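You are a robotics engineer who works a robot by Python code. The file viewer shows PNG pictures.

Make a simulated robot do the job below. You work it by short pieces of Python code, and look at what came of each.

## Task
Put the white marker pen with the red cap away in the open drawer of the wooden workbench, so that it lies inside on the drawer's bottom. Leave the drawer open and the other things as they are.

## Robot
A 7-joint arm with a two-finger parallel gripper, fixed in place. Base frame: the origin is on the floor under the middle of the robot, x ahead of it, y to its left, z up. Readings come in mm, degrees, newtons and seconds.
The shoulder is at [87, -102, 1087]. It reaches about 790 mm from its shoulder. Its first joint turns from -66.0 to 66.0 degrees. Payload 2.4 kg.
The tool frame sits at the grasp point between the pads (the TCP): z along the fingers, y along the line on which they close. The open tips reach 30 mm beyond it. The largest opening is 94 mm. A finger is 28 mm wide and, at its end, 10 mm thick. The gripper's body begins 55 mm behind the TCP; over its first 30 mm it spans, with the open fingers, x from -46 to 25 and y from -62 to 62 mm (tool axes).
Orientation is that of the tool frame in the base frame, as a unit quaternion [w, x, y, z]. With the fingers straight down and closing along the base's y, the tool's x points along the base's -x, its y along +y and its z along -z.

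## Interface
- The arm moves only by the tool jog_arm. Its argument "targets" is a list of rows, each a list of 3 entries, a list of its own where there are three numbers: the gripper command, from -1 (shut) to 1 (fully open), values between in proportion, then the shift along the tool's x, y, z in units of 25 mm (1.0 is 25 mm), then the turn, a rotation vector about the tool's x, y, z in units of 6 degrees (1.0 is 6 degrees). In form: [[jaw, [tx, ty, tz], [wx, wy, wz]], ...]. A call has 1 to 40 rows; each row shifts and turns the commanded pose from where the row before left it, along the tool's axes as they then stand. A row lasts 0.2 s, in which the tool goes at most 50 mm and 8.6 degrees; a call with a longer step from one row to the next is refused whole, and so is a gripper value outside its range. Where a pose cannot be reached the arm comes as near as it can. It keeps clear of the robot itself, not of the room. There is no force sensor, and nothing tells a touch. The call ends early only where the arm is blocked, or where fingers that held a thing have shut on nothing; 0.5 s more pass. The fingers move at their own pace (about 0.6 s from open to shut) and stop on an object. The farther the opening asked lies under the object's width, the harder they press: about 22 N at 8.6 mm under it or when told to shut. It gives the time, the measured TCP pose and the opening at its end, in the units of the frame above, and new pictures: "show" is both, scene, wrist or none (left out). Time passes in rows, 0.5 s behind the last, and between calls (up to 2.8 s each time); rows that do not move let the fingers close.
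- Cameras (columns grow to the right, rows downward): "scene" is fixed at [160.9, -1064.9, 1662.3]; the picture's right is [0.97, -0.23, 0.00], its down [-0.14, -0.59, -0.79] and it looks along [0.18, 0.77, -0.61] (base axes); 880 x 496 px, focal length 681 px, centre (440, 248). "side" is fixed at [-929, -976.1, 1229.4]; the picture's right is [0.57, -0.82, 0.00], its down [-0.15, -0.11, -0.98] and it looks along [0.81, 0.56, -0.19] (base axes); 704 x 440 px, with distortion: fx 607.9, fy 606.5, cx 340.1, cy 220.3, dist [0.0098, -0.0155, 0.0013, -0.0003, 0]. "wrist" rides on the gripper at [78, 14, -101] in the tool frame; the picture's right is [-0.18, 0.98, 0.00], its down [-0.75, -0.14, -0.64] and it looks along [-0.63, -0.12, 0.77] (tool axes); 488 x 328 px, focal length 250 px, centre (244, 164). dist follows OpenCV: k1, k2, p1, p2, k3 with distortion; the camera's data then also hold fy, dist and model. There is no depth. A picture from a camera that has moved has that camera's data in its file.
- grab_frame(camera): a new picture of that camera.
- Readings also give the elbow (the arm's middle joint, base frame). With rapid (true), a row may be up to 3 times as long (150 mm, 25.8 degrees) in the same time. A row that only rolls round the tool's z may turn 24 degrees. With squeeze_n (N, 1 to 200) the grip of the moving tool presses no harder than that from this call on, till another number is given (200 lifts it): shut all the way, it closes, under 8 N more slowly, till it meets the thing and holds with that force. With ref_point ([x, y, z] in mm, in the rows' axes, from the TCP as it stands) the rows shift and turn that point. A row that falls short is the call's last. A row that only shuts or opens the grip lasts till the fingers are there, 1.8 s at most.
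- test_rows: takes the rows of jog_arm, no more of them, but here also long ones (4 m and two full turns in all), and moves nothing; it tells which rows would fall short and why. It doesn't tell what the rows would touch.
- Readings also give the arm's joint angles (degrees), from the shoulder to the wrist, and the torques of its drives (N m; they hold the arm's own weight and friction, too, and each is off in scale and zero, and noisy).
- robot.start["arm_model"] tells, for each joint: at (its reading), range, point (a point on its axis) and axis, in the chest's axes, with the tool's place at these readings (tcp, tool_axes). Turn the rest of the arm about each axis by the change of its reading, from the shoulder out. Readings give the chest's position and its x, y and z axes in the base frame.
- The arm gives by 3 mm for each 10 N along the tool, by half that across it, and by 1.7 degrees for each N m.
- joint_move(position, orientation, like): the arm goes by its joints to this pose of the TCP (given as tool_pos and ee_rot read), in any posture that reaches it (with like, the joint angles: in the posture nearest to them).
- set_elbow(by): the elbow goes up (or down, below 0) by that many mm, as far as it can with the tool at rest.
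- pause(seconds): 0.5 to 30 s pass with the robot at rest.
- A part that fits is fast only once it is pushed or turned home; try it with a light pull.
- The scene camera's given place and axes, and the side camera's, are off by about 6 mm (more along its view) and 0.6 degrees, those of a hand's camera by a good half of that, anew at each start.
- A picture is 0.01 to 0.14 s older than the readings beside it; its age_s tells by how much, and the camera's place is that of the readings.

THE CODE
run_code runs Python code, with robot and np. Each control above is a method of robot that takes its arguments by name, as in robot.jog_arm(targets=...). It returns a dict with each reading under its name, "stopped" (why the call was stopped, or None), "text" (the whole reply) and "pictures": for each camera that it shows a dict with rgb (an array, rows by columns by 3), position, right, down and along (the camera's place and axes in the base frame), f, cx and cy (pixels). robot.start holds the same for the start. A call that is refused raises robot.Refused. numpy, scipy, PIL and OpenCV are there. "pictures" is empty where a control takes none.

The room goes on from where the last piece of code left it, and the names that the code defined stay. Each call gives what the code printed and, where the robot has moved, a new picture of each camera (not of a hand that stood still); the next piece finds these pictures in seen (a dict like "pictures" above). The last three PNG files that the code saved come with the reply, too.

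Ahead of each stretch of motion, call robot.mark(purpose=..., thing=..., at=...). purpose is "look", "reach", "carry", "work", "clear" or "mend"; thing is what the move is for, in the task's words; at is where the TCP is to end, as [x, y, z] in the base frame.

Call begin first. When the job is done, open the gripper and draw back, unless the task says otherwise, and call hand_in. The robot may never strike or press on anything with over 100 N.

Request:
begin()

```text
The code runs in /workdir/runs/start0.
t: 0.0
tool_pos: [216.9, -257.0, 1099.6]
ee_rot: [0.0, 0.0, 1.0, -0.001]
width: 93.8
joint angles: [49.6, 0.8, -13.6, 133.9, 0.0, 59.7, -50.4]
joint torques: [0.28, 0.2, -3.04, -4.58, -0.04, 0.0, 0.04]
elbow: [62.5, -69.7, 1407.1]
chest position: [-0.2, 0.4, 1119.8]
chest axes: [[1.0, 0.0, 0.0], [0.0, 1.0, 0.0], [0.0, 0.0, 1.0]]
at 0 s; pictures: scene, wrist, side
```

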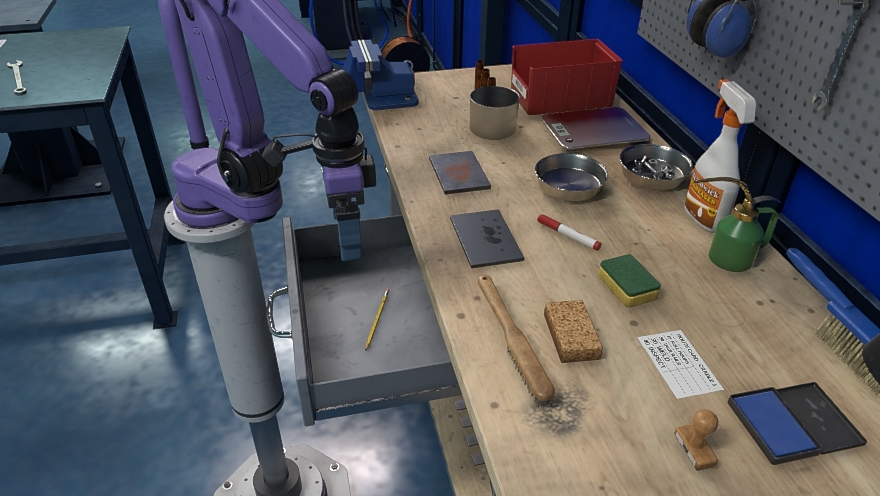

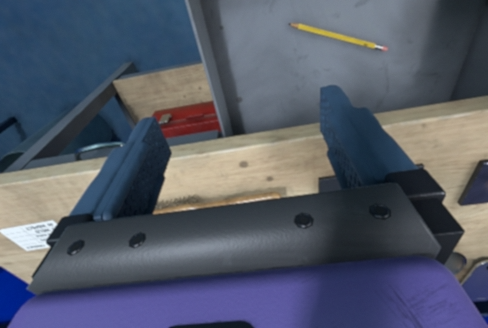

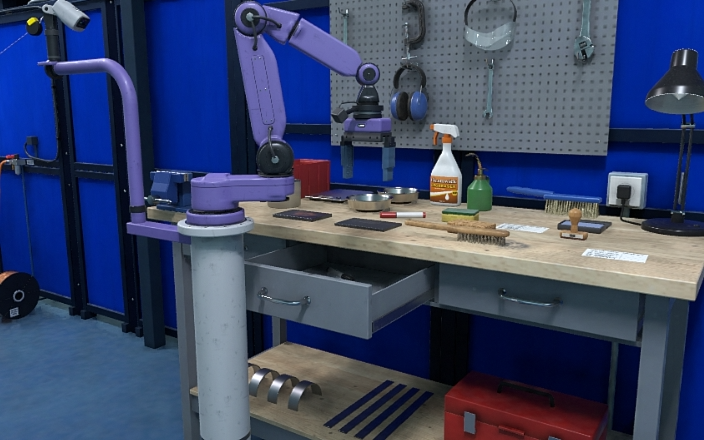

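```python
from PIL import Image
import cv2
S=robot.start
print({k:v for k,v in S.items() if k!='pictures'})
for k,p in S['pictures'].items():
    print(k,{a:b for a,b in p.items() if a!='rgb'})
def crop(p,box,s,name):
    im=Image.fromarray(np.asarray(p['rgb']).astype(np.uint8)).crop(box)
    im=im.resize((im.width*s,im.height*s),Image.BICUBIC); im.save(name)
P=S['pictures']
crop(P['scene'],(520,195,620,265),10,'a.png')
crop(P['side'],(360,190,460,240),10,'b.png')
crop(P['scene'],(250,190,490,440),4,'c.png')
```

```text
{'stopped': None, 'text': 't: 0.0\ntool_pos: [216.9, -257.0, 1099.6]\nee_rot: [0.0, 0.0, 1.0, -0.001]\nwidth: 93.8\njoint angles: [49.6, 0.8, -13.6, 133.9, 0.0, 59.7, -50.4]\njoint torques: [0.28, 0.2, -3.04, -4.58, -0.04, 0.0, 0.04]\nelbow: [62.5, -69.7, 1407.1]\nchest position: [-0.2, 0.4, 1119.8]\nchest axes: [[1.0, 0.0, 0.0], [0.0, 1.0, 0.0], [0.0, 0.0, 1.0]]', 't': 0.0, 'tool_pos': [216.9, -257.0, 1099.6], 'ee_rot': [0.0, 0.0, 1.0, -0.001], 'width': 93.8, 'joint angles': [49.6, 0.8, -13.6, 133.9, 0.0, 59.7, -50.4], 'joint torques': [0.28, 0.2, -3.04, -4.58, -0.04, 0.0, 0.04], 'elbow': [62.5, -69.7, 1407.1], 'chest position': [-0.2, 0.4, 1119.8], 'chest axes': [[1.0, 0.0, 0.0], [0.0, 1.0, 0.0], [0.0, 0.0, 1.0]], 'arm_model': {'at': [49.6, 0.79, -13.63, 133.89, 0.0, 59.74, -50.39], 'range': [[-64.0, 64.0], [-129.0, 129.0], [-84.0, 118.0], [2.0, 147.0], [-164.0, 164.0], [-115.0, 115.0], [-172.0, 172.0]], 'point': [[0.0, 0.0, -113.0], [86.8, -102.1, -33.0], [86.8, -102.1, 0.0], [59.5, -69.0, 289.2], [115.4, -136.6, 268.8], [216.1, -258.2, 176.7], [216.1, -258.2, 113.7]], 'axis': [[0.0, 0.0, -1.0], [0.0, 0.0, -1.0], [0.7704, 0.6376, 0.0], [0.7704, 0.6376, 0.0], [0.5507, -0.6655, -0.5039], [0.7704, 0.6376, 0.0], [0.0, -0.0001, -1.0]], 'slides': [False, False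, False, False, False, False, False], 'tcp': [216.1, -258.2, -21.3], 'tool_axes': [[-1.0, -0.0001, 0.0], [-0.0001, 1.0, -0.0001], [0.0, -0.0001, -1.0]]}}
scene {'position': array([  160.9, -1064.9,  1662.3]), 'right': array([ 0.9732, -0.2302,  0.    ]), 'down': array([-0.1403, -0.5933, -0.7927]), 'along': array([ 0.1824,  0.7714, -0.6097]), 'f': 681.4, 'cx': 440.0, 'cy': 248.0, 'age_s': 0.089}
wrist {'position': array([ 137.9, -243.9, 1200.4]), 'right': array([1.830e-01, 9.831e-01, 8.000e-04]), 'down': array([ 0.7544, -0.141 ,  0.6411]), 'along': array([ 0.6304, -0.1167, -0.7674]), 'f': 250.5, 'cx': 244.0, 'cy': 164.0, 'age_s': 0.096}
side {'position': array([-929. , -976.1, 1229.4]), 'right': array([ 0.5722, -0.8201,  0.    ]), 'down': array([-0.1537, -0.1072, -0.9823]), 'along': array([ 0.8056,  0.5621, -0.1874]), 'f': 607.9, 'cx': 340.1, 'cy': 220.3, 'fy': 606.5, 'dist': array([ 0.0098, -0.0155,  0.0013, -0.0003,  0.    ]), 'model': 'radial', 'age_s': 0.091}
at 0 s; pictures: a.png, b.png, c.png
```

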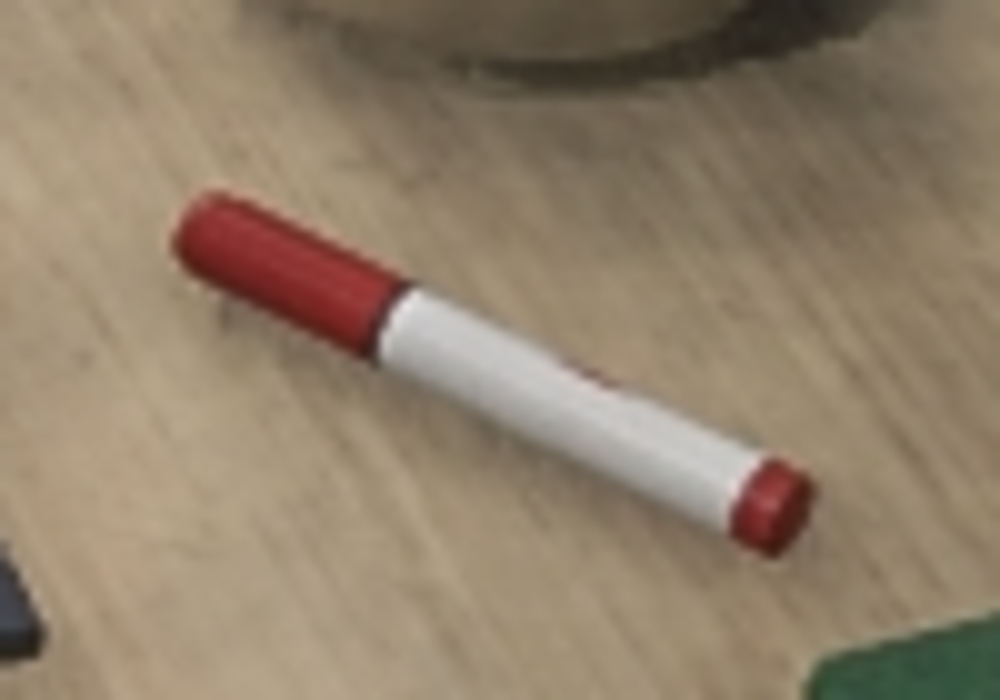

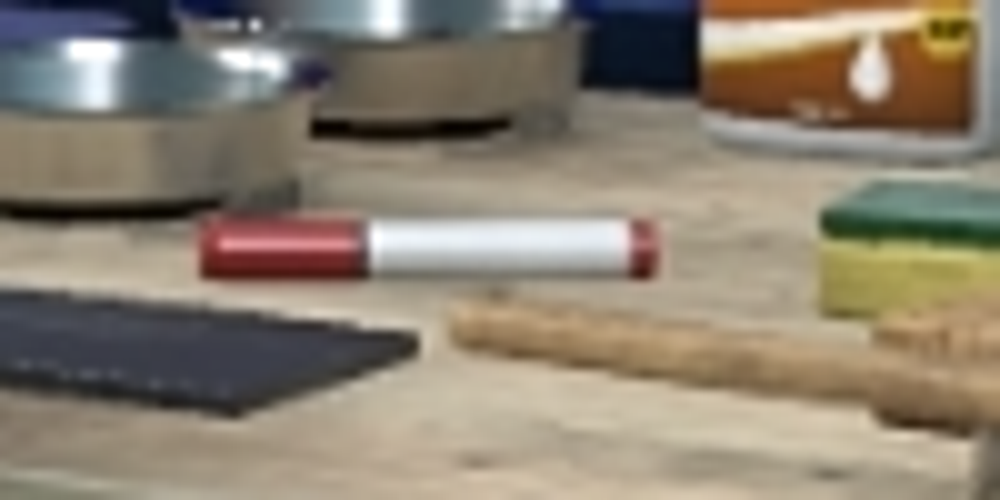

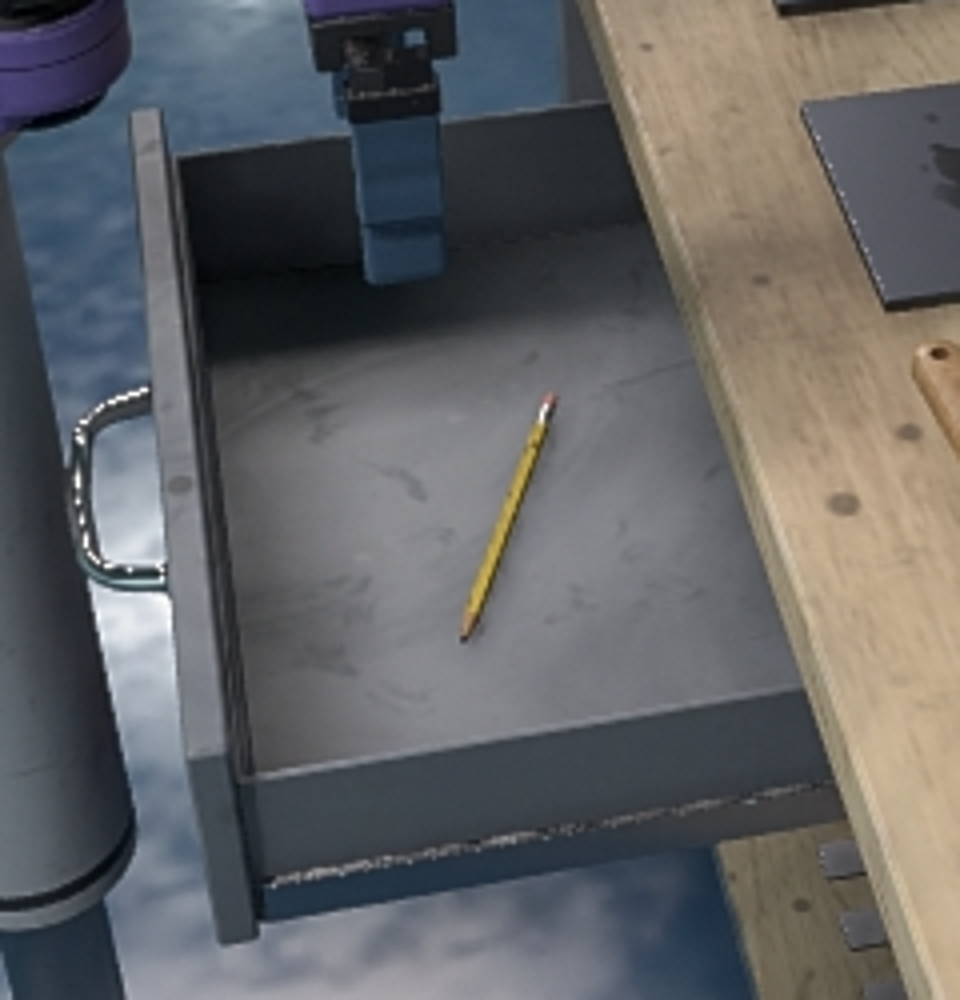

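```python
def ray(p,u,v):
    if 'dist' in p:
        K=np.array([[p['f'],0,p['cx']],[0,p['fy'],p['cy']],[0,0,1]])
        x,y=cv2.undistortPoints(np.array([[[u,v]]],float),K,np.array(p['dist']))[0,0]
    else:
        x=(u-p['cx'])/p['f'];y=(v-p['cy'])/p['f']
    d=x*np.array(p['right'])+y*np.array(p['down'])+np.array(p['along'])
    return np.array(p['position'],float),d/np.linalg.norm(d)
def tri(*rs):
    A=np.zeros((3,3));b=np.zeros(3)
    for o,d in rs:
        M=np.eye(3)-np.outer(d,d);A+=M;b+=M@o
    X=np.linalg.solve(A,b)
    return X.round(1),[round(float(np.linalg.norm(np.cross(X-o,d))),1) for o,d in rs]
def onz(p,u,v,z):
    o,d=ray(p,u,v);return (o+d*(z-o[2])/d[2]).round(1)
def proj(p,X):
    r=np.array(X,float)-p['position'];x=r@p['right']/(r@p['along']);y=r@p['down']/(r@p['along'])
    if 'dist' in p:
        k1,k2,p1,p2,k3=p['dist'];r2=x*x+y*y;s=1+k1*r2+k2*r2*r2
        x,y=x*s+2*p1*x*y+p2*(r2+2*x*x),y*s+p1*(r2+2*y*y)+2*p2*x*y
    return np.array([p['cx']+p['f']*x,p['cy']+p.get('fy',p['f'])*y])
sc,sd,wr=P['scene'],P['side'],P['wrist']
print('cap end',tri(ray(sc,539.3,217.8),ray(sd,380.2,214.7)))
print('cap/white',tri(ray(sc,559.5,227.5),ray(sd,396.8,214.7)))
print('tail',tri(ray(sc,598.5,246.2),ray(sd,425.7,214.7)))
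print('pencil tip',tri(ray(sc,250+464/4,190+640/4),ray(wr,289,24.5)))
print('pencil end',tri(ray(sc,250+552/4,190+396/4),ray(wr,388,49.5)))
crop(sd,(230,230,460,360),5,'a.png')
crop(wr,(0,0,488,328),2,'b.png')
crop(sd,(320,90,420,200),8,'c.png')
```

```text
cap end (array([595.6, -58.4, 906.8]), [1.1, 1.1])
cap/white (array([621.1, -99.8, 907.8]), [0.4, 0.4])
tail (array([ 669. , -170.7,  908. ]), [0.7, 0.7])
pencil tip (array([ 231.1, -190.3,  762.5]), [1.4, 1.4])
pencil end (array([298.5, -32.2, 761.8]), [1.1, 1.1])
at 0 s; pictures: a.png, b.png, c.png
```

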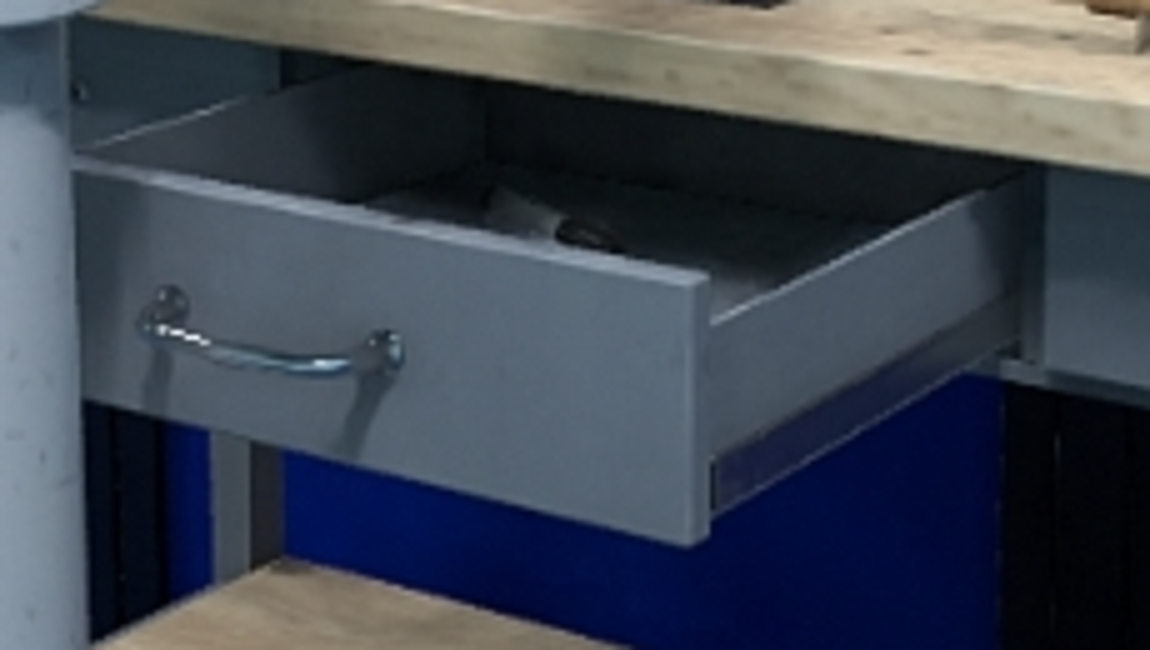

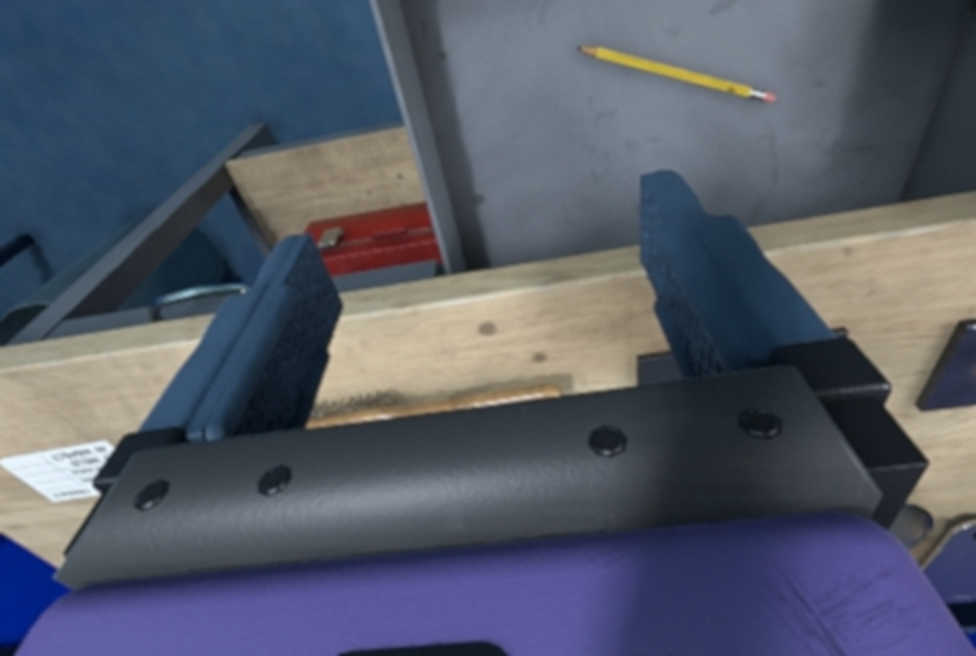

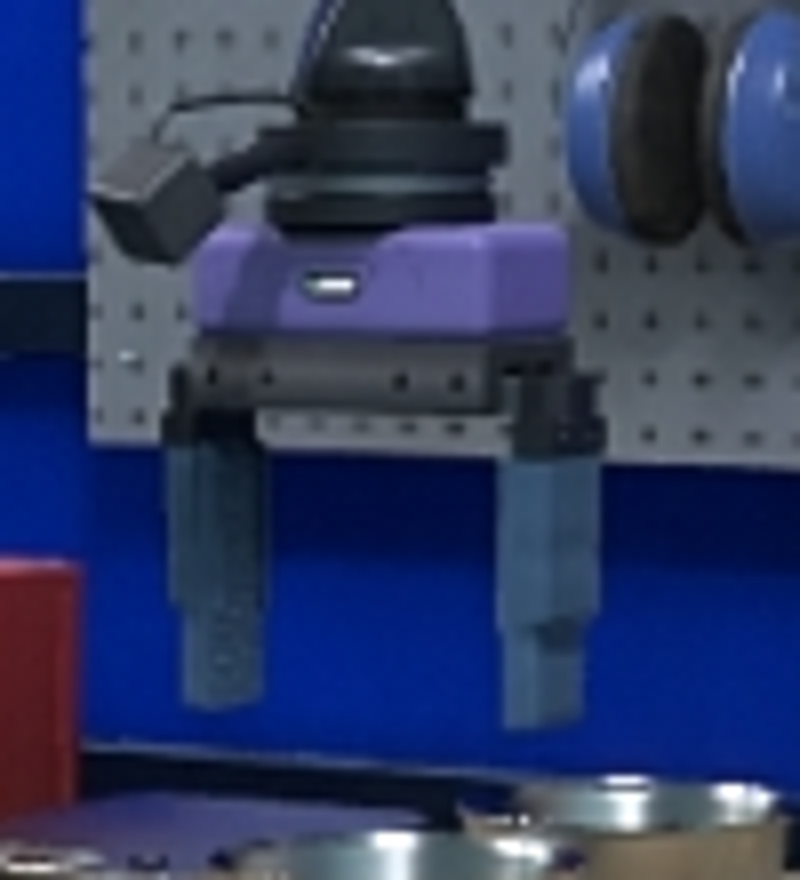

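```python
print('front top near',tri(ray(sc,250+190/4,190+757/4),ray(sd,230+692/5,230+283/5)))
print('front top near in',tri(ray(sc,250+226/4,190+754/4),ray(sd,230+709/5,230+274/5)))
print('front bot near',tri(ray(sc,250+221/4,190+943/4),ray(sd,230+692/5,230+547/5)))
print('side wall top near',tri(ray(sc,250+245/4,190+778/4),ray(sd,230+712/5,230+322/5)))
for z in (840,850):
  print(z,'far wall top',onz(sc,250+180/4,190+157/4,z),onz(sc,250+605/4,190+102/4,z),'near wall top',onz(sc,250+250/4,190+778/4,z),onz(sc,250+802/4,190+686/4,z))
print('floor far',onz(sc,250+200/4,190+283/4,758),onz(sc,250+640/4,190+222/4,758))
print('bench edge',onz(sc,250+595/4,190+0/4,899),onz(sc,250+950/4,190+1000/4,899), onz(wr,0,181,899), onz(wr,487,108,899))
print('knot',tri(ray(sc,250+843/4,190+504/4),ray(wr,487/2,328/2)),tri(ray(sc,250+909/4,190+432/4),ray(wr,539/2,357/2)))
T=np.array(S['tool_pos'])
for dx in(-14,14):
  for dy in (-57,-47,47,57):
    X=T+[dx,dy,-30]
    print(dx,dy,'side',((proj(sd,X)-[320,90])*8).round(),'scene',((proj(sc,X)-[250,190])*4).round(),'wr',(proj(wr,X)*2).round())
print('sponge',[onz(sc,u,v,928) for u,v in[(600,262),(630,254),(661,287),(630,296)]])
print('bowl',[onz(sc,u,v,935) for u,v in[(535,172),(570,192),(607,175),(570,153)]])
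```

```text
front top near (array([ 110.5, -321.2,  855.1]), [2.3, 2.3])
front top near in (array([ 124. , -321.9,  855.1]), [1.5, 1.5])
front bot near (array([ 109. , -321.7,  739.7]), [4.0, 4.0])
side wall top near (array([ 129.7, -318.4,  833.2]), [3.4, 3.4])
840 far wall top [131.8 105.4 840. ] [353.2 103.8 840. ] near wall top [ 131.1 -320.6  840. ] [ 353.8 -323.2  840. ]
850 far wall top [132.1  91.2 850. ] [350.9  89.6 850. ] near wall top [ 131.5 -329.6  850. ] [ 351.5 -332.2  850. ]
floor far [131.7 104.5 758. ] [369.6 103.1 758. ]
bench edge [351.5 111.7 899. ] [ 354. -526.  899.] [ 347.2 -694.7  899. ] [349.6  43.8 899. ]
knot (array([ 379.1, -289.6,  905.7]), [0.7, 0.7]) (array([ 416.6, -254.1,  905.8]), [0.6, 0.6])
-14 -57 side [548. 718.] scene [381. 285.] wr [297. 244.]
-14 -47 side [516. 715.] scene [377. 268.] wr [328. 239.]
-14 47 side [230. 692.] scene [347. 117.] wr [653. 184.]
-14 57 side [200. 690.] scene [344. 103.] wr [690. 177.]
14 -57 side [600. 708.] scene [461. 273.] wr [332. 317.]
14 -47 side [568. 705.] scene [456. 256.] wr [361. 312.]
14 47 side [284. 683.] scene [421. 108.] wr [650. 268.]
14 57 side [255. 680.] scene [417.  93.] wr [684. 263.]
sponge [array([ 639.5, -237.7,  928. ]), array([ 699.7, -229. ,  928. ]), array([ 710.2, -322. ,  928. ]), array([ 650.6, -330.7,  928. ])]
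bowl [array([626.5,  58.9, 935. ]), array([667.9, -28.2, 935. ]), array([765.1,  14.1, 935. ]), array([725.7, 115.5, 935. ])]
at 0 s; pictures: none, as the robot has not moved
```

```python
from scipy.spatial.transform import Rotation as Rot, Slerp
def Rq(q): return Rot.from_quat([q[1],q[2],q[3],q[0]])
R0=Rot.from_matrix(np.diag([-1.,1,-1]))
def Ry(yaw): return Rot.from_euler('z',yaw,degrees=True)*R0
def jaw(w): return float(np.clip(w/47-1,-1,1))
def rows_from(p,R,poses):
    rows=[];p=np.array(p,float)
    for (q,Q,j) in poses:
        q=np.array(q,float)
        rows.append([float(j),(R.inv().apply(q-p)/25).tolist(),((R.inv()*Q).as_rotvec(degrees=True)/6).tolist()])
        p,R=q,Q
    return rows
def ease(n):
    t=np.arange(1,n+1)/n
    return 0.35*t+0.65*(3*t*t-2*t**3)
def bez(ctrl,n):
    ctrl=np.array(ctrl,float);t=np.linspace(0,1,400)
    from math import comb
    m=len(ctrl)-1
    B=sum(comb(m,i)*((1-t)**(m-i)*t**i)[:,None]*ctrl[i] for i in range(m+1))
    L=np.r_[0,np.cumsum(np.linalg.norm(np.diff(B,axis=0),axis=1))]
    s=ease(n)*L[-1]
    return np.stack([np.interp(s,L,B[:,k]) for k in range(3)],1)
p0=np.array(S['tool_pos']);Rs=Rq(S['ee_rot'])
for (x,y,yaw) in [(215,0,-90),(220,10,-70),(225,15,-57),(280,-240,-57),(250,-255,0)]:
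    poses=[((632,-115,1010),Ry(-56.8),0),((632,-115,932),Ry(-56.8),0),((632,-115,1010),Ry(-56.8),0),((x+30,y,1000),Ry(yaw),0),((x,y,900),Ry(yaw),0),((x,y,790),Ry(yaw),0)]
    r=robot.test_rows(targets=rows_from(p0,Rs,poses))
    print(x,y,yaw,r['text'])
```

```text
215 0 -90 would fall short: row 5, 6 (row 5: joint 1, 4 at its end (1 is at the shoulder); short by 55.0 mm and 0.0 degrees; another posture of the arm reaches the last pose)
220 10 -70 would fall short: row 5 (row 5: joint 1, 4 at its end (1 is at the shoulder); short by 23.0 mm and 0.0 degrees; another posture of the arm reaches the last pose)
225 15 -57 every row is in reach
280 -240 -57 every row is in reach
250 -255 0 every row is in reach
at 0 s; pictures: scene, wrist, side
```

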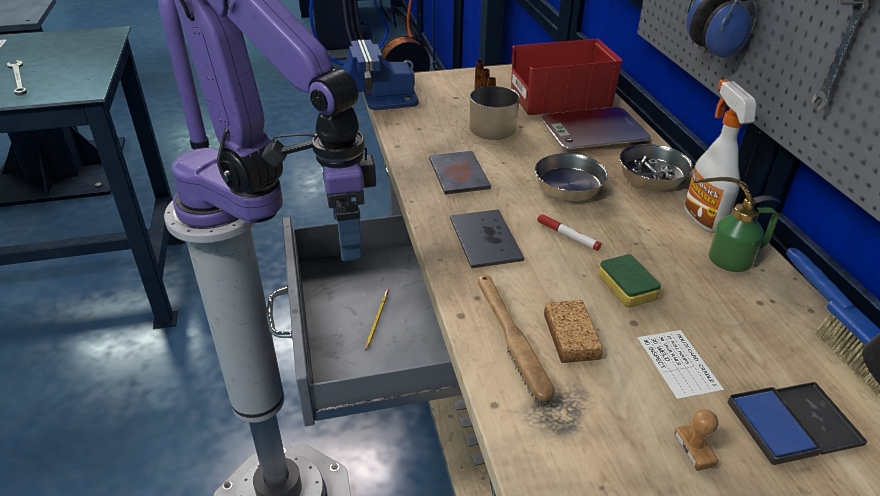

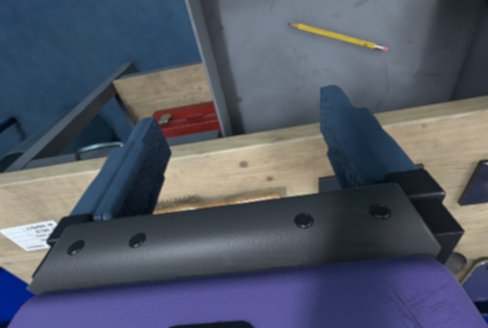

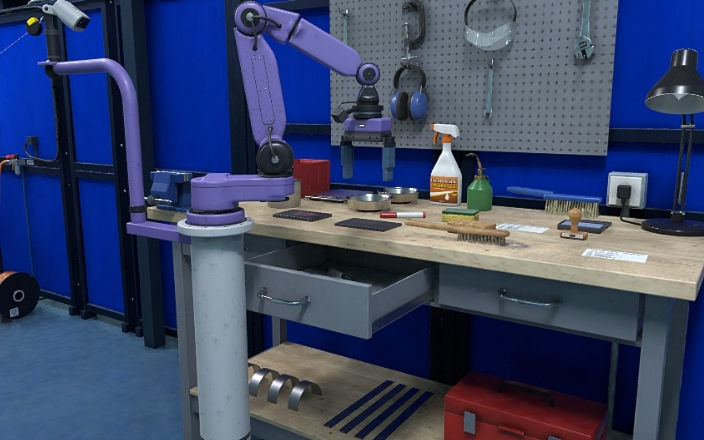

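```python
def path(p,R,ctrl,Q,n,j0,j1=None):
    pts=bez([p]+list(ctrl),n);sl=Slerp([0,1],Rot.concatenate([R,Q]));e=np.clip(ease(n),0,1)
    j1=j0 if j1 is None else j1
    return [(pts[i],sl(e[i]),j0+(j1-j0)*e[i]) for i in range(n)]
pre=np.array([631,-115,985.]);Rg=Ry(-56.8)
poses=path(p0,Rs,[(480,-170,1095),(631,-115,1070),pre],Rg,15,jaw(50))
rows=rows_from(p0,Rs,poses)
print(max(np.linalg.norm(r[1])*25 for r in rows),max(np.linalg.norm(r[2])*6 for r in rows))
t=robot.test_rows(targets=rows)['text'];print(t)
if 'every row' in t:
    robot.mark(purpose='reach',thing='white marker pen with the red cap',at=[631,-115,933])
    r1=robot.jog_arm(targets=rows,show='both');print(r1['text'])
    cur=(pre,Rg)
    crop(r1['pictures']['wrist'],(0,0,488,328),3,'a.png')
    crop(r1['pictures']['scene'],(520,130,640,270),8,'b.png')
```

```text
42.38969860295533 5.011873053843454
every row is in reach
t: 3.5
tool_pos: [630.2, -117.1, 985.5]
ee_rot: [-0.001, 0.475, 0.88, -0.002]
width: 49.9
joint angles: [8.7, 2.1, 54.2, 60.0, -0.2, 66.1, 45.9]
joint torques: [0.55, 0.2, -14.16, -4.62, 0.02, 0.01, -0.03]
elbow: [381.7, -68.8, 1270.7]
joints allow a turn about the tool's z of: [130.0, -220.0]
chest position: [-0.2, 0.4, 1119.8]
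chest axes: [[1.0, 0.0, 0.0], [0.0, 1.0, 0.0], [0.0, 0.0, 1.0]]
at 4 s; pictures: scene, wrist, side, a.png, b.png
```

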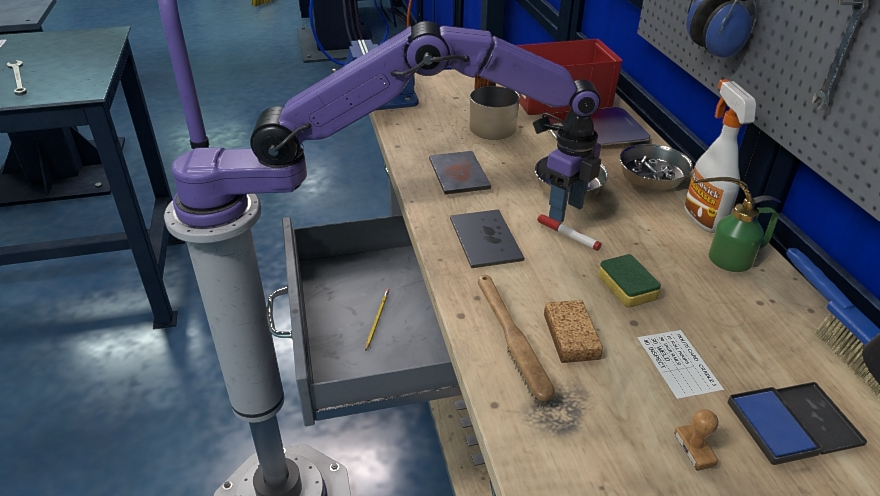

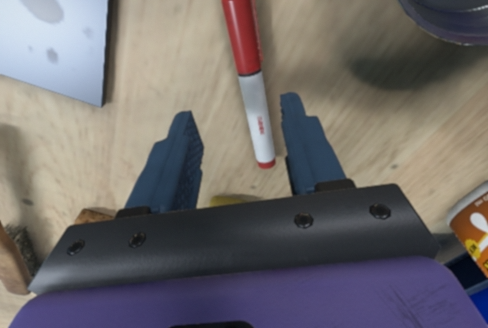

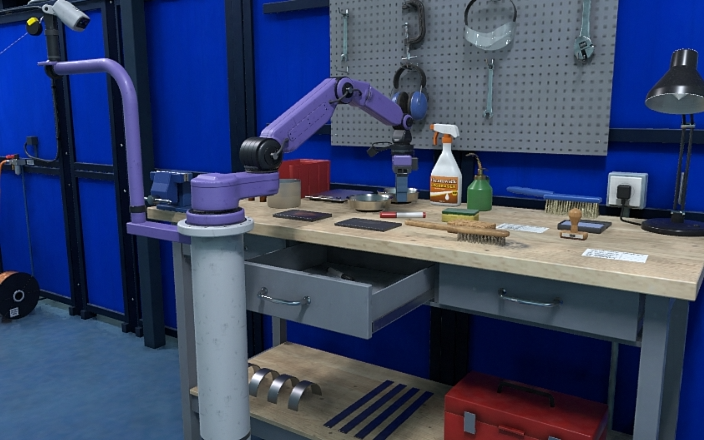

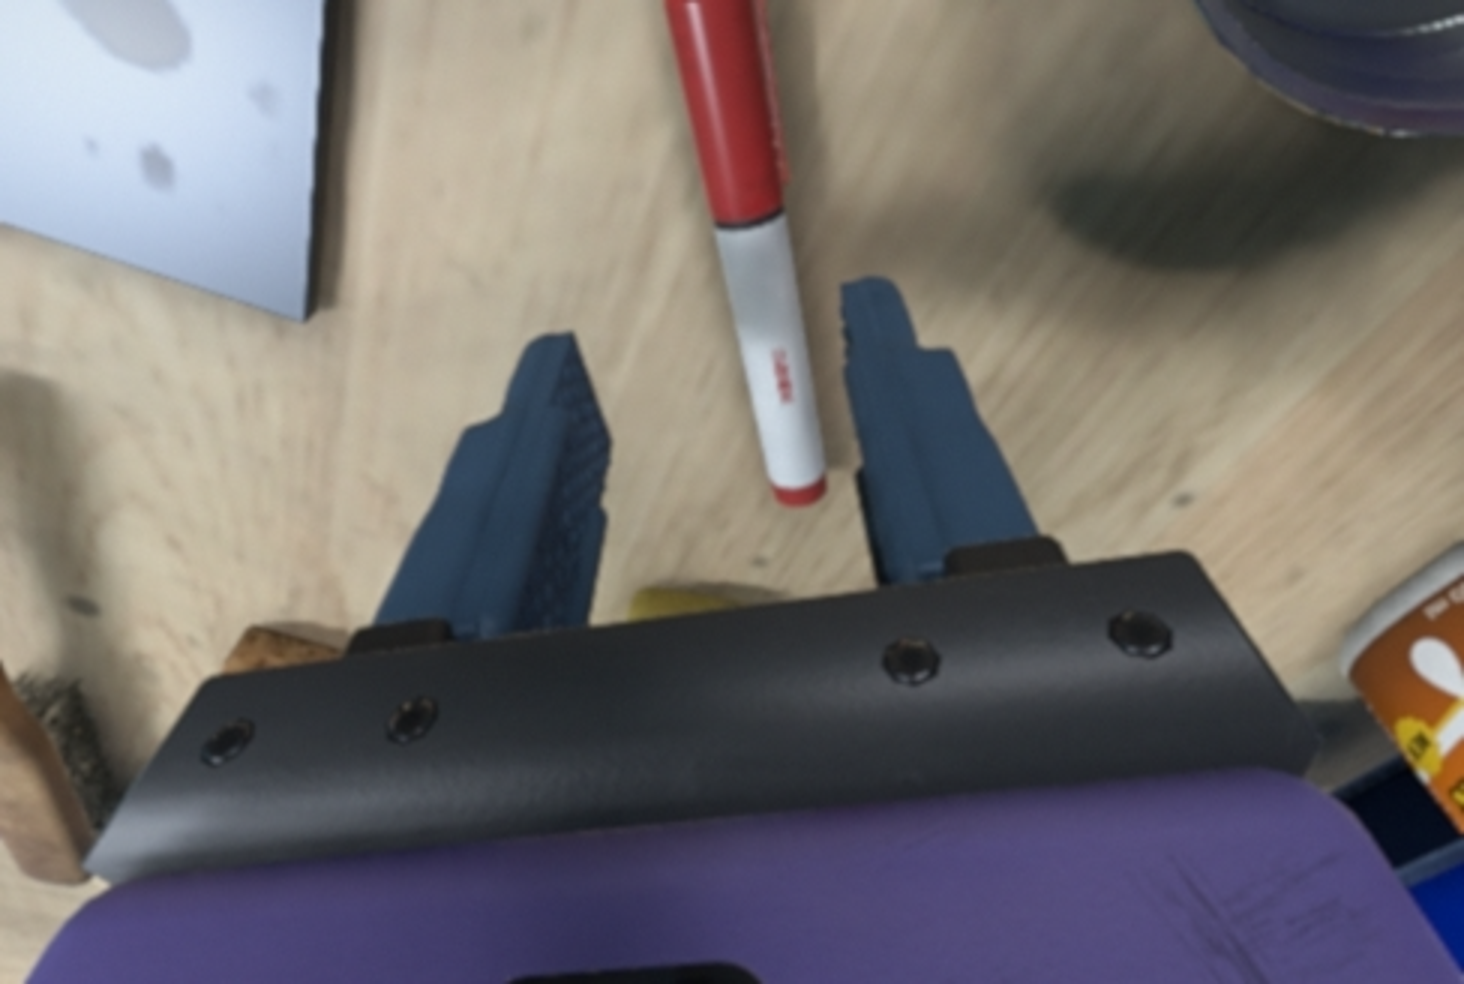

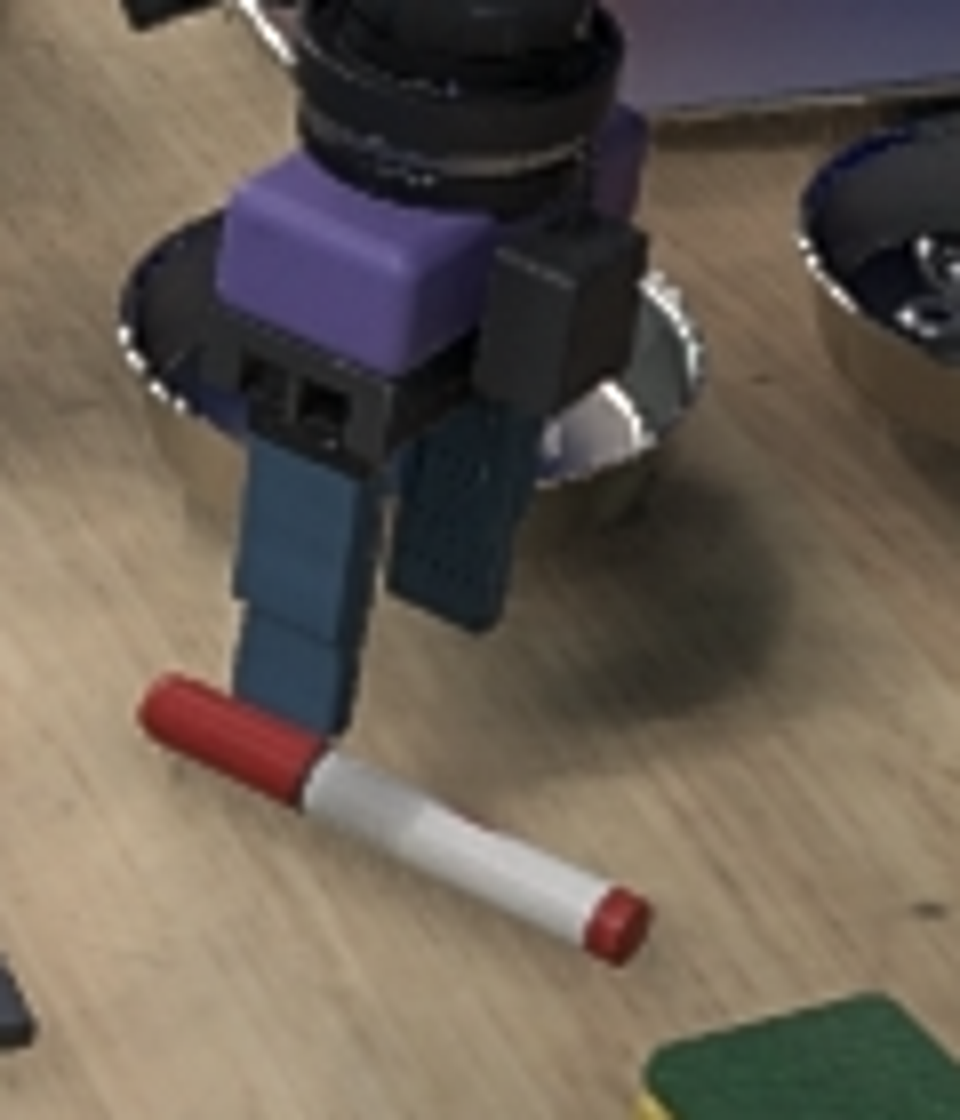

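```python
sc1,sd1,wr1=seen['scene'],seen['side'],seen['wrist']
T=np.array(r1['tool_pos']);Rt=Rq(r1['ee_rot'])
for dx in(-14,14):
  for dy in (-35,-25,25,35):
    X=T+Rt.apply([dx,dy,30])
    print(dx,dy,X.round(1),'side',((proj(sd1,X)-[370,160])*14).round(),'scene',((proj(sc1,X)-[520,130])*8).round(),'wr',(proj(wr1,X)*3).round())
print('plate corner',tri(ray(wr1,305/3,321/3),ray(sc1,524,258.5),ray(sd1,401.8,223.6)))
print('tail top',tri(ray(wr1,801/3,505/3),ray(sc1,599.3,241.8)),tri(ray(wr1,801/3,505/3),ray(sd1,425.7,211.8)))
print('ring top',tri(ray(wr1,750/3,224/3),ray(sd1,396.8,211.6)))
for z in (905,909,913):
  a=onz(wr1,748/3,205/3,z);b=onz(wr1,797/3,478/3,z);print(z,a,b,np.degrees(np.arctan2(*(b-a)[[1,0]])),Rt.inv().apply(a-T),Rt.inv().apply(b-T))
crop(sd1,(370,160,440,230),14,'a.png')
```

```text
-14 -35 [ 608.5 -148.1  955.7] side [554. 573.] scene [364. 736.] wr [586. 456.]
-14 -25 [ 616.9 -142.6  955.6] side [550. 565.] scene [389. 717.] wr [630. 449.]
-14 25 [ 658.7 -115.2  955.4] side [531. 530.] scene [515. 627.] wr [861. 414.]
-14 35 [ 667.  -109.7  955.3] side [527. 523.] scene [539. 609.] wr [909. 407.]
14 -35 [ 593.1 -124.7  955.7] side [418. 572.] scene [261. 687.] wr [543. 344.]
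14 -25 [ 601.5 -119.2  955.6] side [415. 565.] scene [287. 668.] wr [592. 335.]
14 25 [643.3 -91.8 955.4] side [399. 529.] scene [414. 580.] wr [849. 291.]
14 35 [651.7 -86.3 955.3] side [396. 523.] scene [438. 563.] wr [903. 281.]
plate corner (array([ 528. , -171.1,  904.7]), [3.6, 1.4, 2.4])
tail top (array([ 672.2, -170.1,  917.6]), [2.5, 2.5]) (array([ 673.5, -169.2,  917.6]), [1.9, 1.9])
ring top (array([626.2, -98.4, 917.3]), [1.9, 1.9])
905 [ 627.  -100.2  905. ] [ 674.4 -171.3  905. ] -56.309932474020236 [15.89535034  6.95868584 80.46747498] [-69.55404778   7.56718878  80.4767177 ]
909 [626.4 -99.  909. ] [ 672.8 -168.5  909. ] -56.27190010024133 [17.22722198  7.09773047 76.466627  ] [-66.33584832   7.74827135  76.47541774]
913 [625.9 -97.8 913. ] [ 671.2 -165.7  913. ] -56.290463980201615 [18.50421747  7.32037219 72.46541304] [-63.11764887   7.92935392  72.47411778]
at 4 s; pictures: a.png
```

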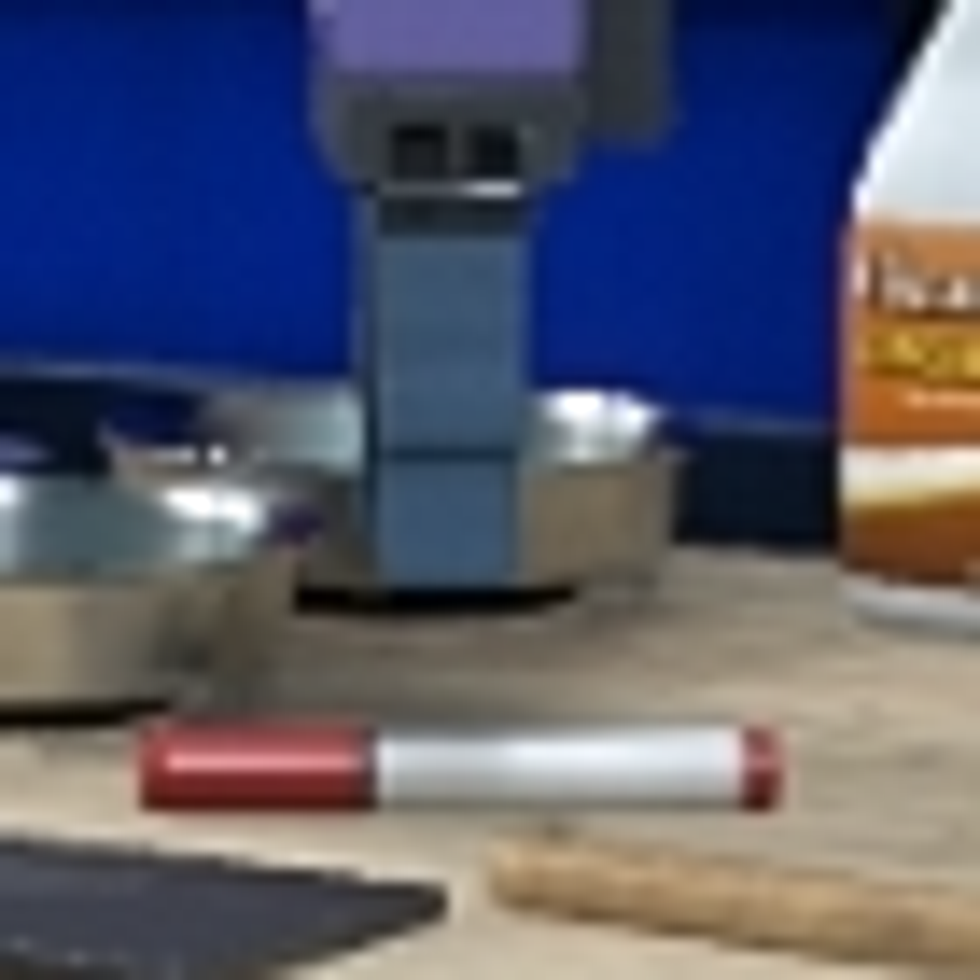

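```python
scc=dict(sc);scc['cx']=sc['cx']-2.9;scc['cy']=sc['cy']+1.2
sdc=dict(sd);sdc['cx']=sd['cx']-2.7;sdc['cy']=sd['cy']+1.3
A=tri(ray(scc,539.3,217.8),ray(sdc,380.2,214.7));B=tri(ray(scc,598.5,246.2),ray(sdc,425.7,214.7))
print(A,B,(A[0]+B[0])/2,Rt.inv().apply((A[0]+B[0])/2-T))
print('front top near in',tri(ray(scc,250+226/4,190+754/4),ray(sdc,230+709/5,230+274/5)))
print('front bot near',tri(ray(scc,250+221/4,190+943/4),ray(sdc,230+692/5,230+547/5)))
print('side wall top near',tri(ray(scc,250+245/4,190+778/4),ray(sdc,230+712/5,230+322/5)))
print('pencil tip',tri(ray(scc,250+464/4,190+640/4),ray(wr,289,24.5)))
print('pencil end',tri(ray(scc,250+552/4,190+396/4),ray(wr,388,49.5)))
print('bench edge',onz(scc,250+595/4,190+0/4,902),onz(scc,250+950/4,190+1000/4,902))
G=np.array([638,-113,935.])
for (x,y,yaw) in [(215,0,-90),(220,20,-75),(225,15,-57),(230,20,-57),(235,25,-45),(280,-240,-57),(280,-245,-30),(255,-250,0)]:
    a=[(G,Rg,0)]
    b=path(G,Rg,[G+[0,0,90],(x+120,y,1030),(x,y,1000),(x,y,870)],Ry(yaw),20,0)
    c=path(b[-1][0],Ry(yaw),[(x,y,792)],Ry(yaw),5,0)
    r=robot.test_rows(targets=rows_from(*cur,a+b+c))
    print(x,y,yaw,r['text'])
```

```text
(array([599.3, -64.4, 911.8]), [0.1, 0.1]) (array([ 671.7, -176.9,  913.2]), [0.8, 0.8]) [ 635.5  -120.65  912.5 ] [-5.86594162  2.80886393 72.98899583]
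front top near in (array([ 129. , -324.6,  858. ]), [2.6, 2.6])
front bot near (array([ 114.3, -324.1,  742.3]), [5.2, 5.2])
side wall top near (array([ 134.7, -321.1,  836.1]), [4.5, 4.5])
pencil tip (array([ 233.9, -189.8,  762.8]), [1.4, 1.4])
pencil end (array([302.4, -29.6, 759.5]), [1.9, 1.9])
bench edge [357.5 110.2 902. ] [ 357.5 -527.1  902. ]
215 0 -90 would fall short: row 18, 19, 20, 21, 22, 23 (row 18: joint 1, 4 at its end (1 is at the shoulder); short by 20.0 mm and 1.0 degrees; another posture of the arm reaches the last pose)
220 20 -75 every row is in reach
225 15 -57 every row is in reach
230 20 -57 every row is in reach
235 25 -45 every row is in reach
280 -240 -57 every row is in reach
280 -245 -30 every row is in reach
255 -250 0 every row is in reach
at 4 s; pictures: scene, wrist, side
```

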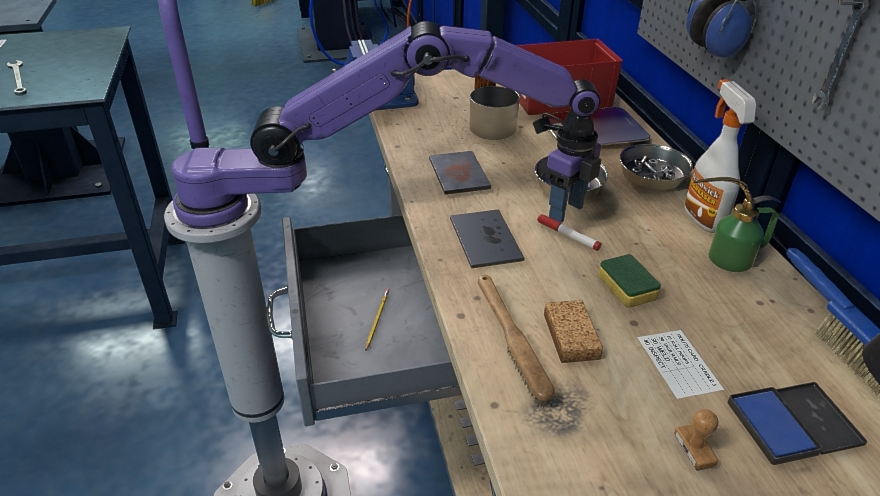

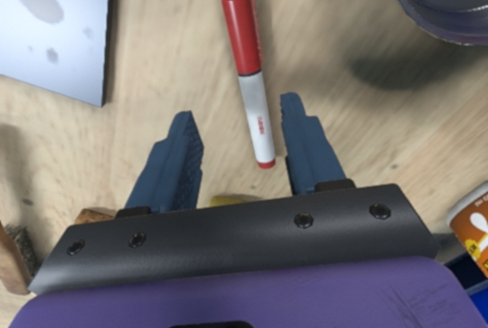

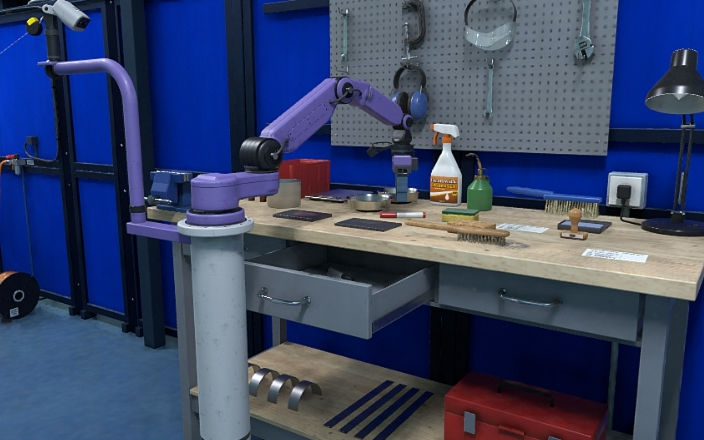

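```python
G=np.array([637.3,-116,934.5]);Rg=Ry(-56.5)
poses=path(T,Rt,[G+[0,0,25],G],Rg,5,jaw(50))
rows=rows_from(T,Rt,poses)+[[jaw(50),[0,0,0],[0,0,0]],[-1,[0,0,0],[0,0,0]]]
robot.mark(purpose='reach',thing='white marker pen with the red cap',at=G.tolist())
r2=robot.jog_arm(targets=rows,show='both');print(r2['text'])
crop(r2['pictures']['wrist'],(0,0,488,328),3,'a.png')
crop(r2['pictures']['scene'],(520,150,640,270),8,'b.png')
crop(robot.grab_frame(camera='side')['pictures']['side'],(370,160,440,230),14,'c.png')
```

```text
t: 6.2
tool_pos: [637.4, -117.1, 933.6]
ee_rot: [0.001, 0.475, 0.88, 0.004]
width: 15.8
joint angles: [8.7, 2.2, 60.4, 59.2, 0.4, 60.2, 45.6]
joint torques: [0.34, 0.11, -14.21, -4.61, 0.01, 0.02, 0.05]
elbow: [392.8, -71.0, 1242.3]
joints allow a turn about the tool's z of: [130.0, -220.0]
chest position: [-0.2, 0.4, 1119.8]
chest axes: [[1.0, 0.0, 0.0], [0.0, 1.0, 0.0], [0.0, 0.0, 1.0]]
at 6 s; pictures: scene, wrist, side, a.png, b.png, c.png
```

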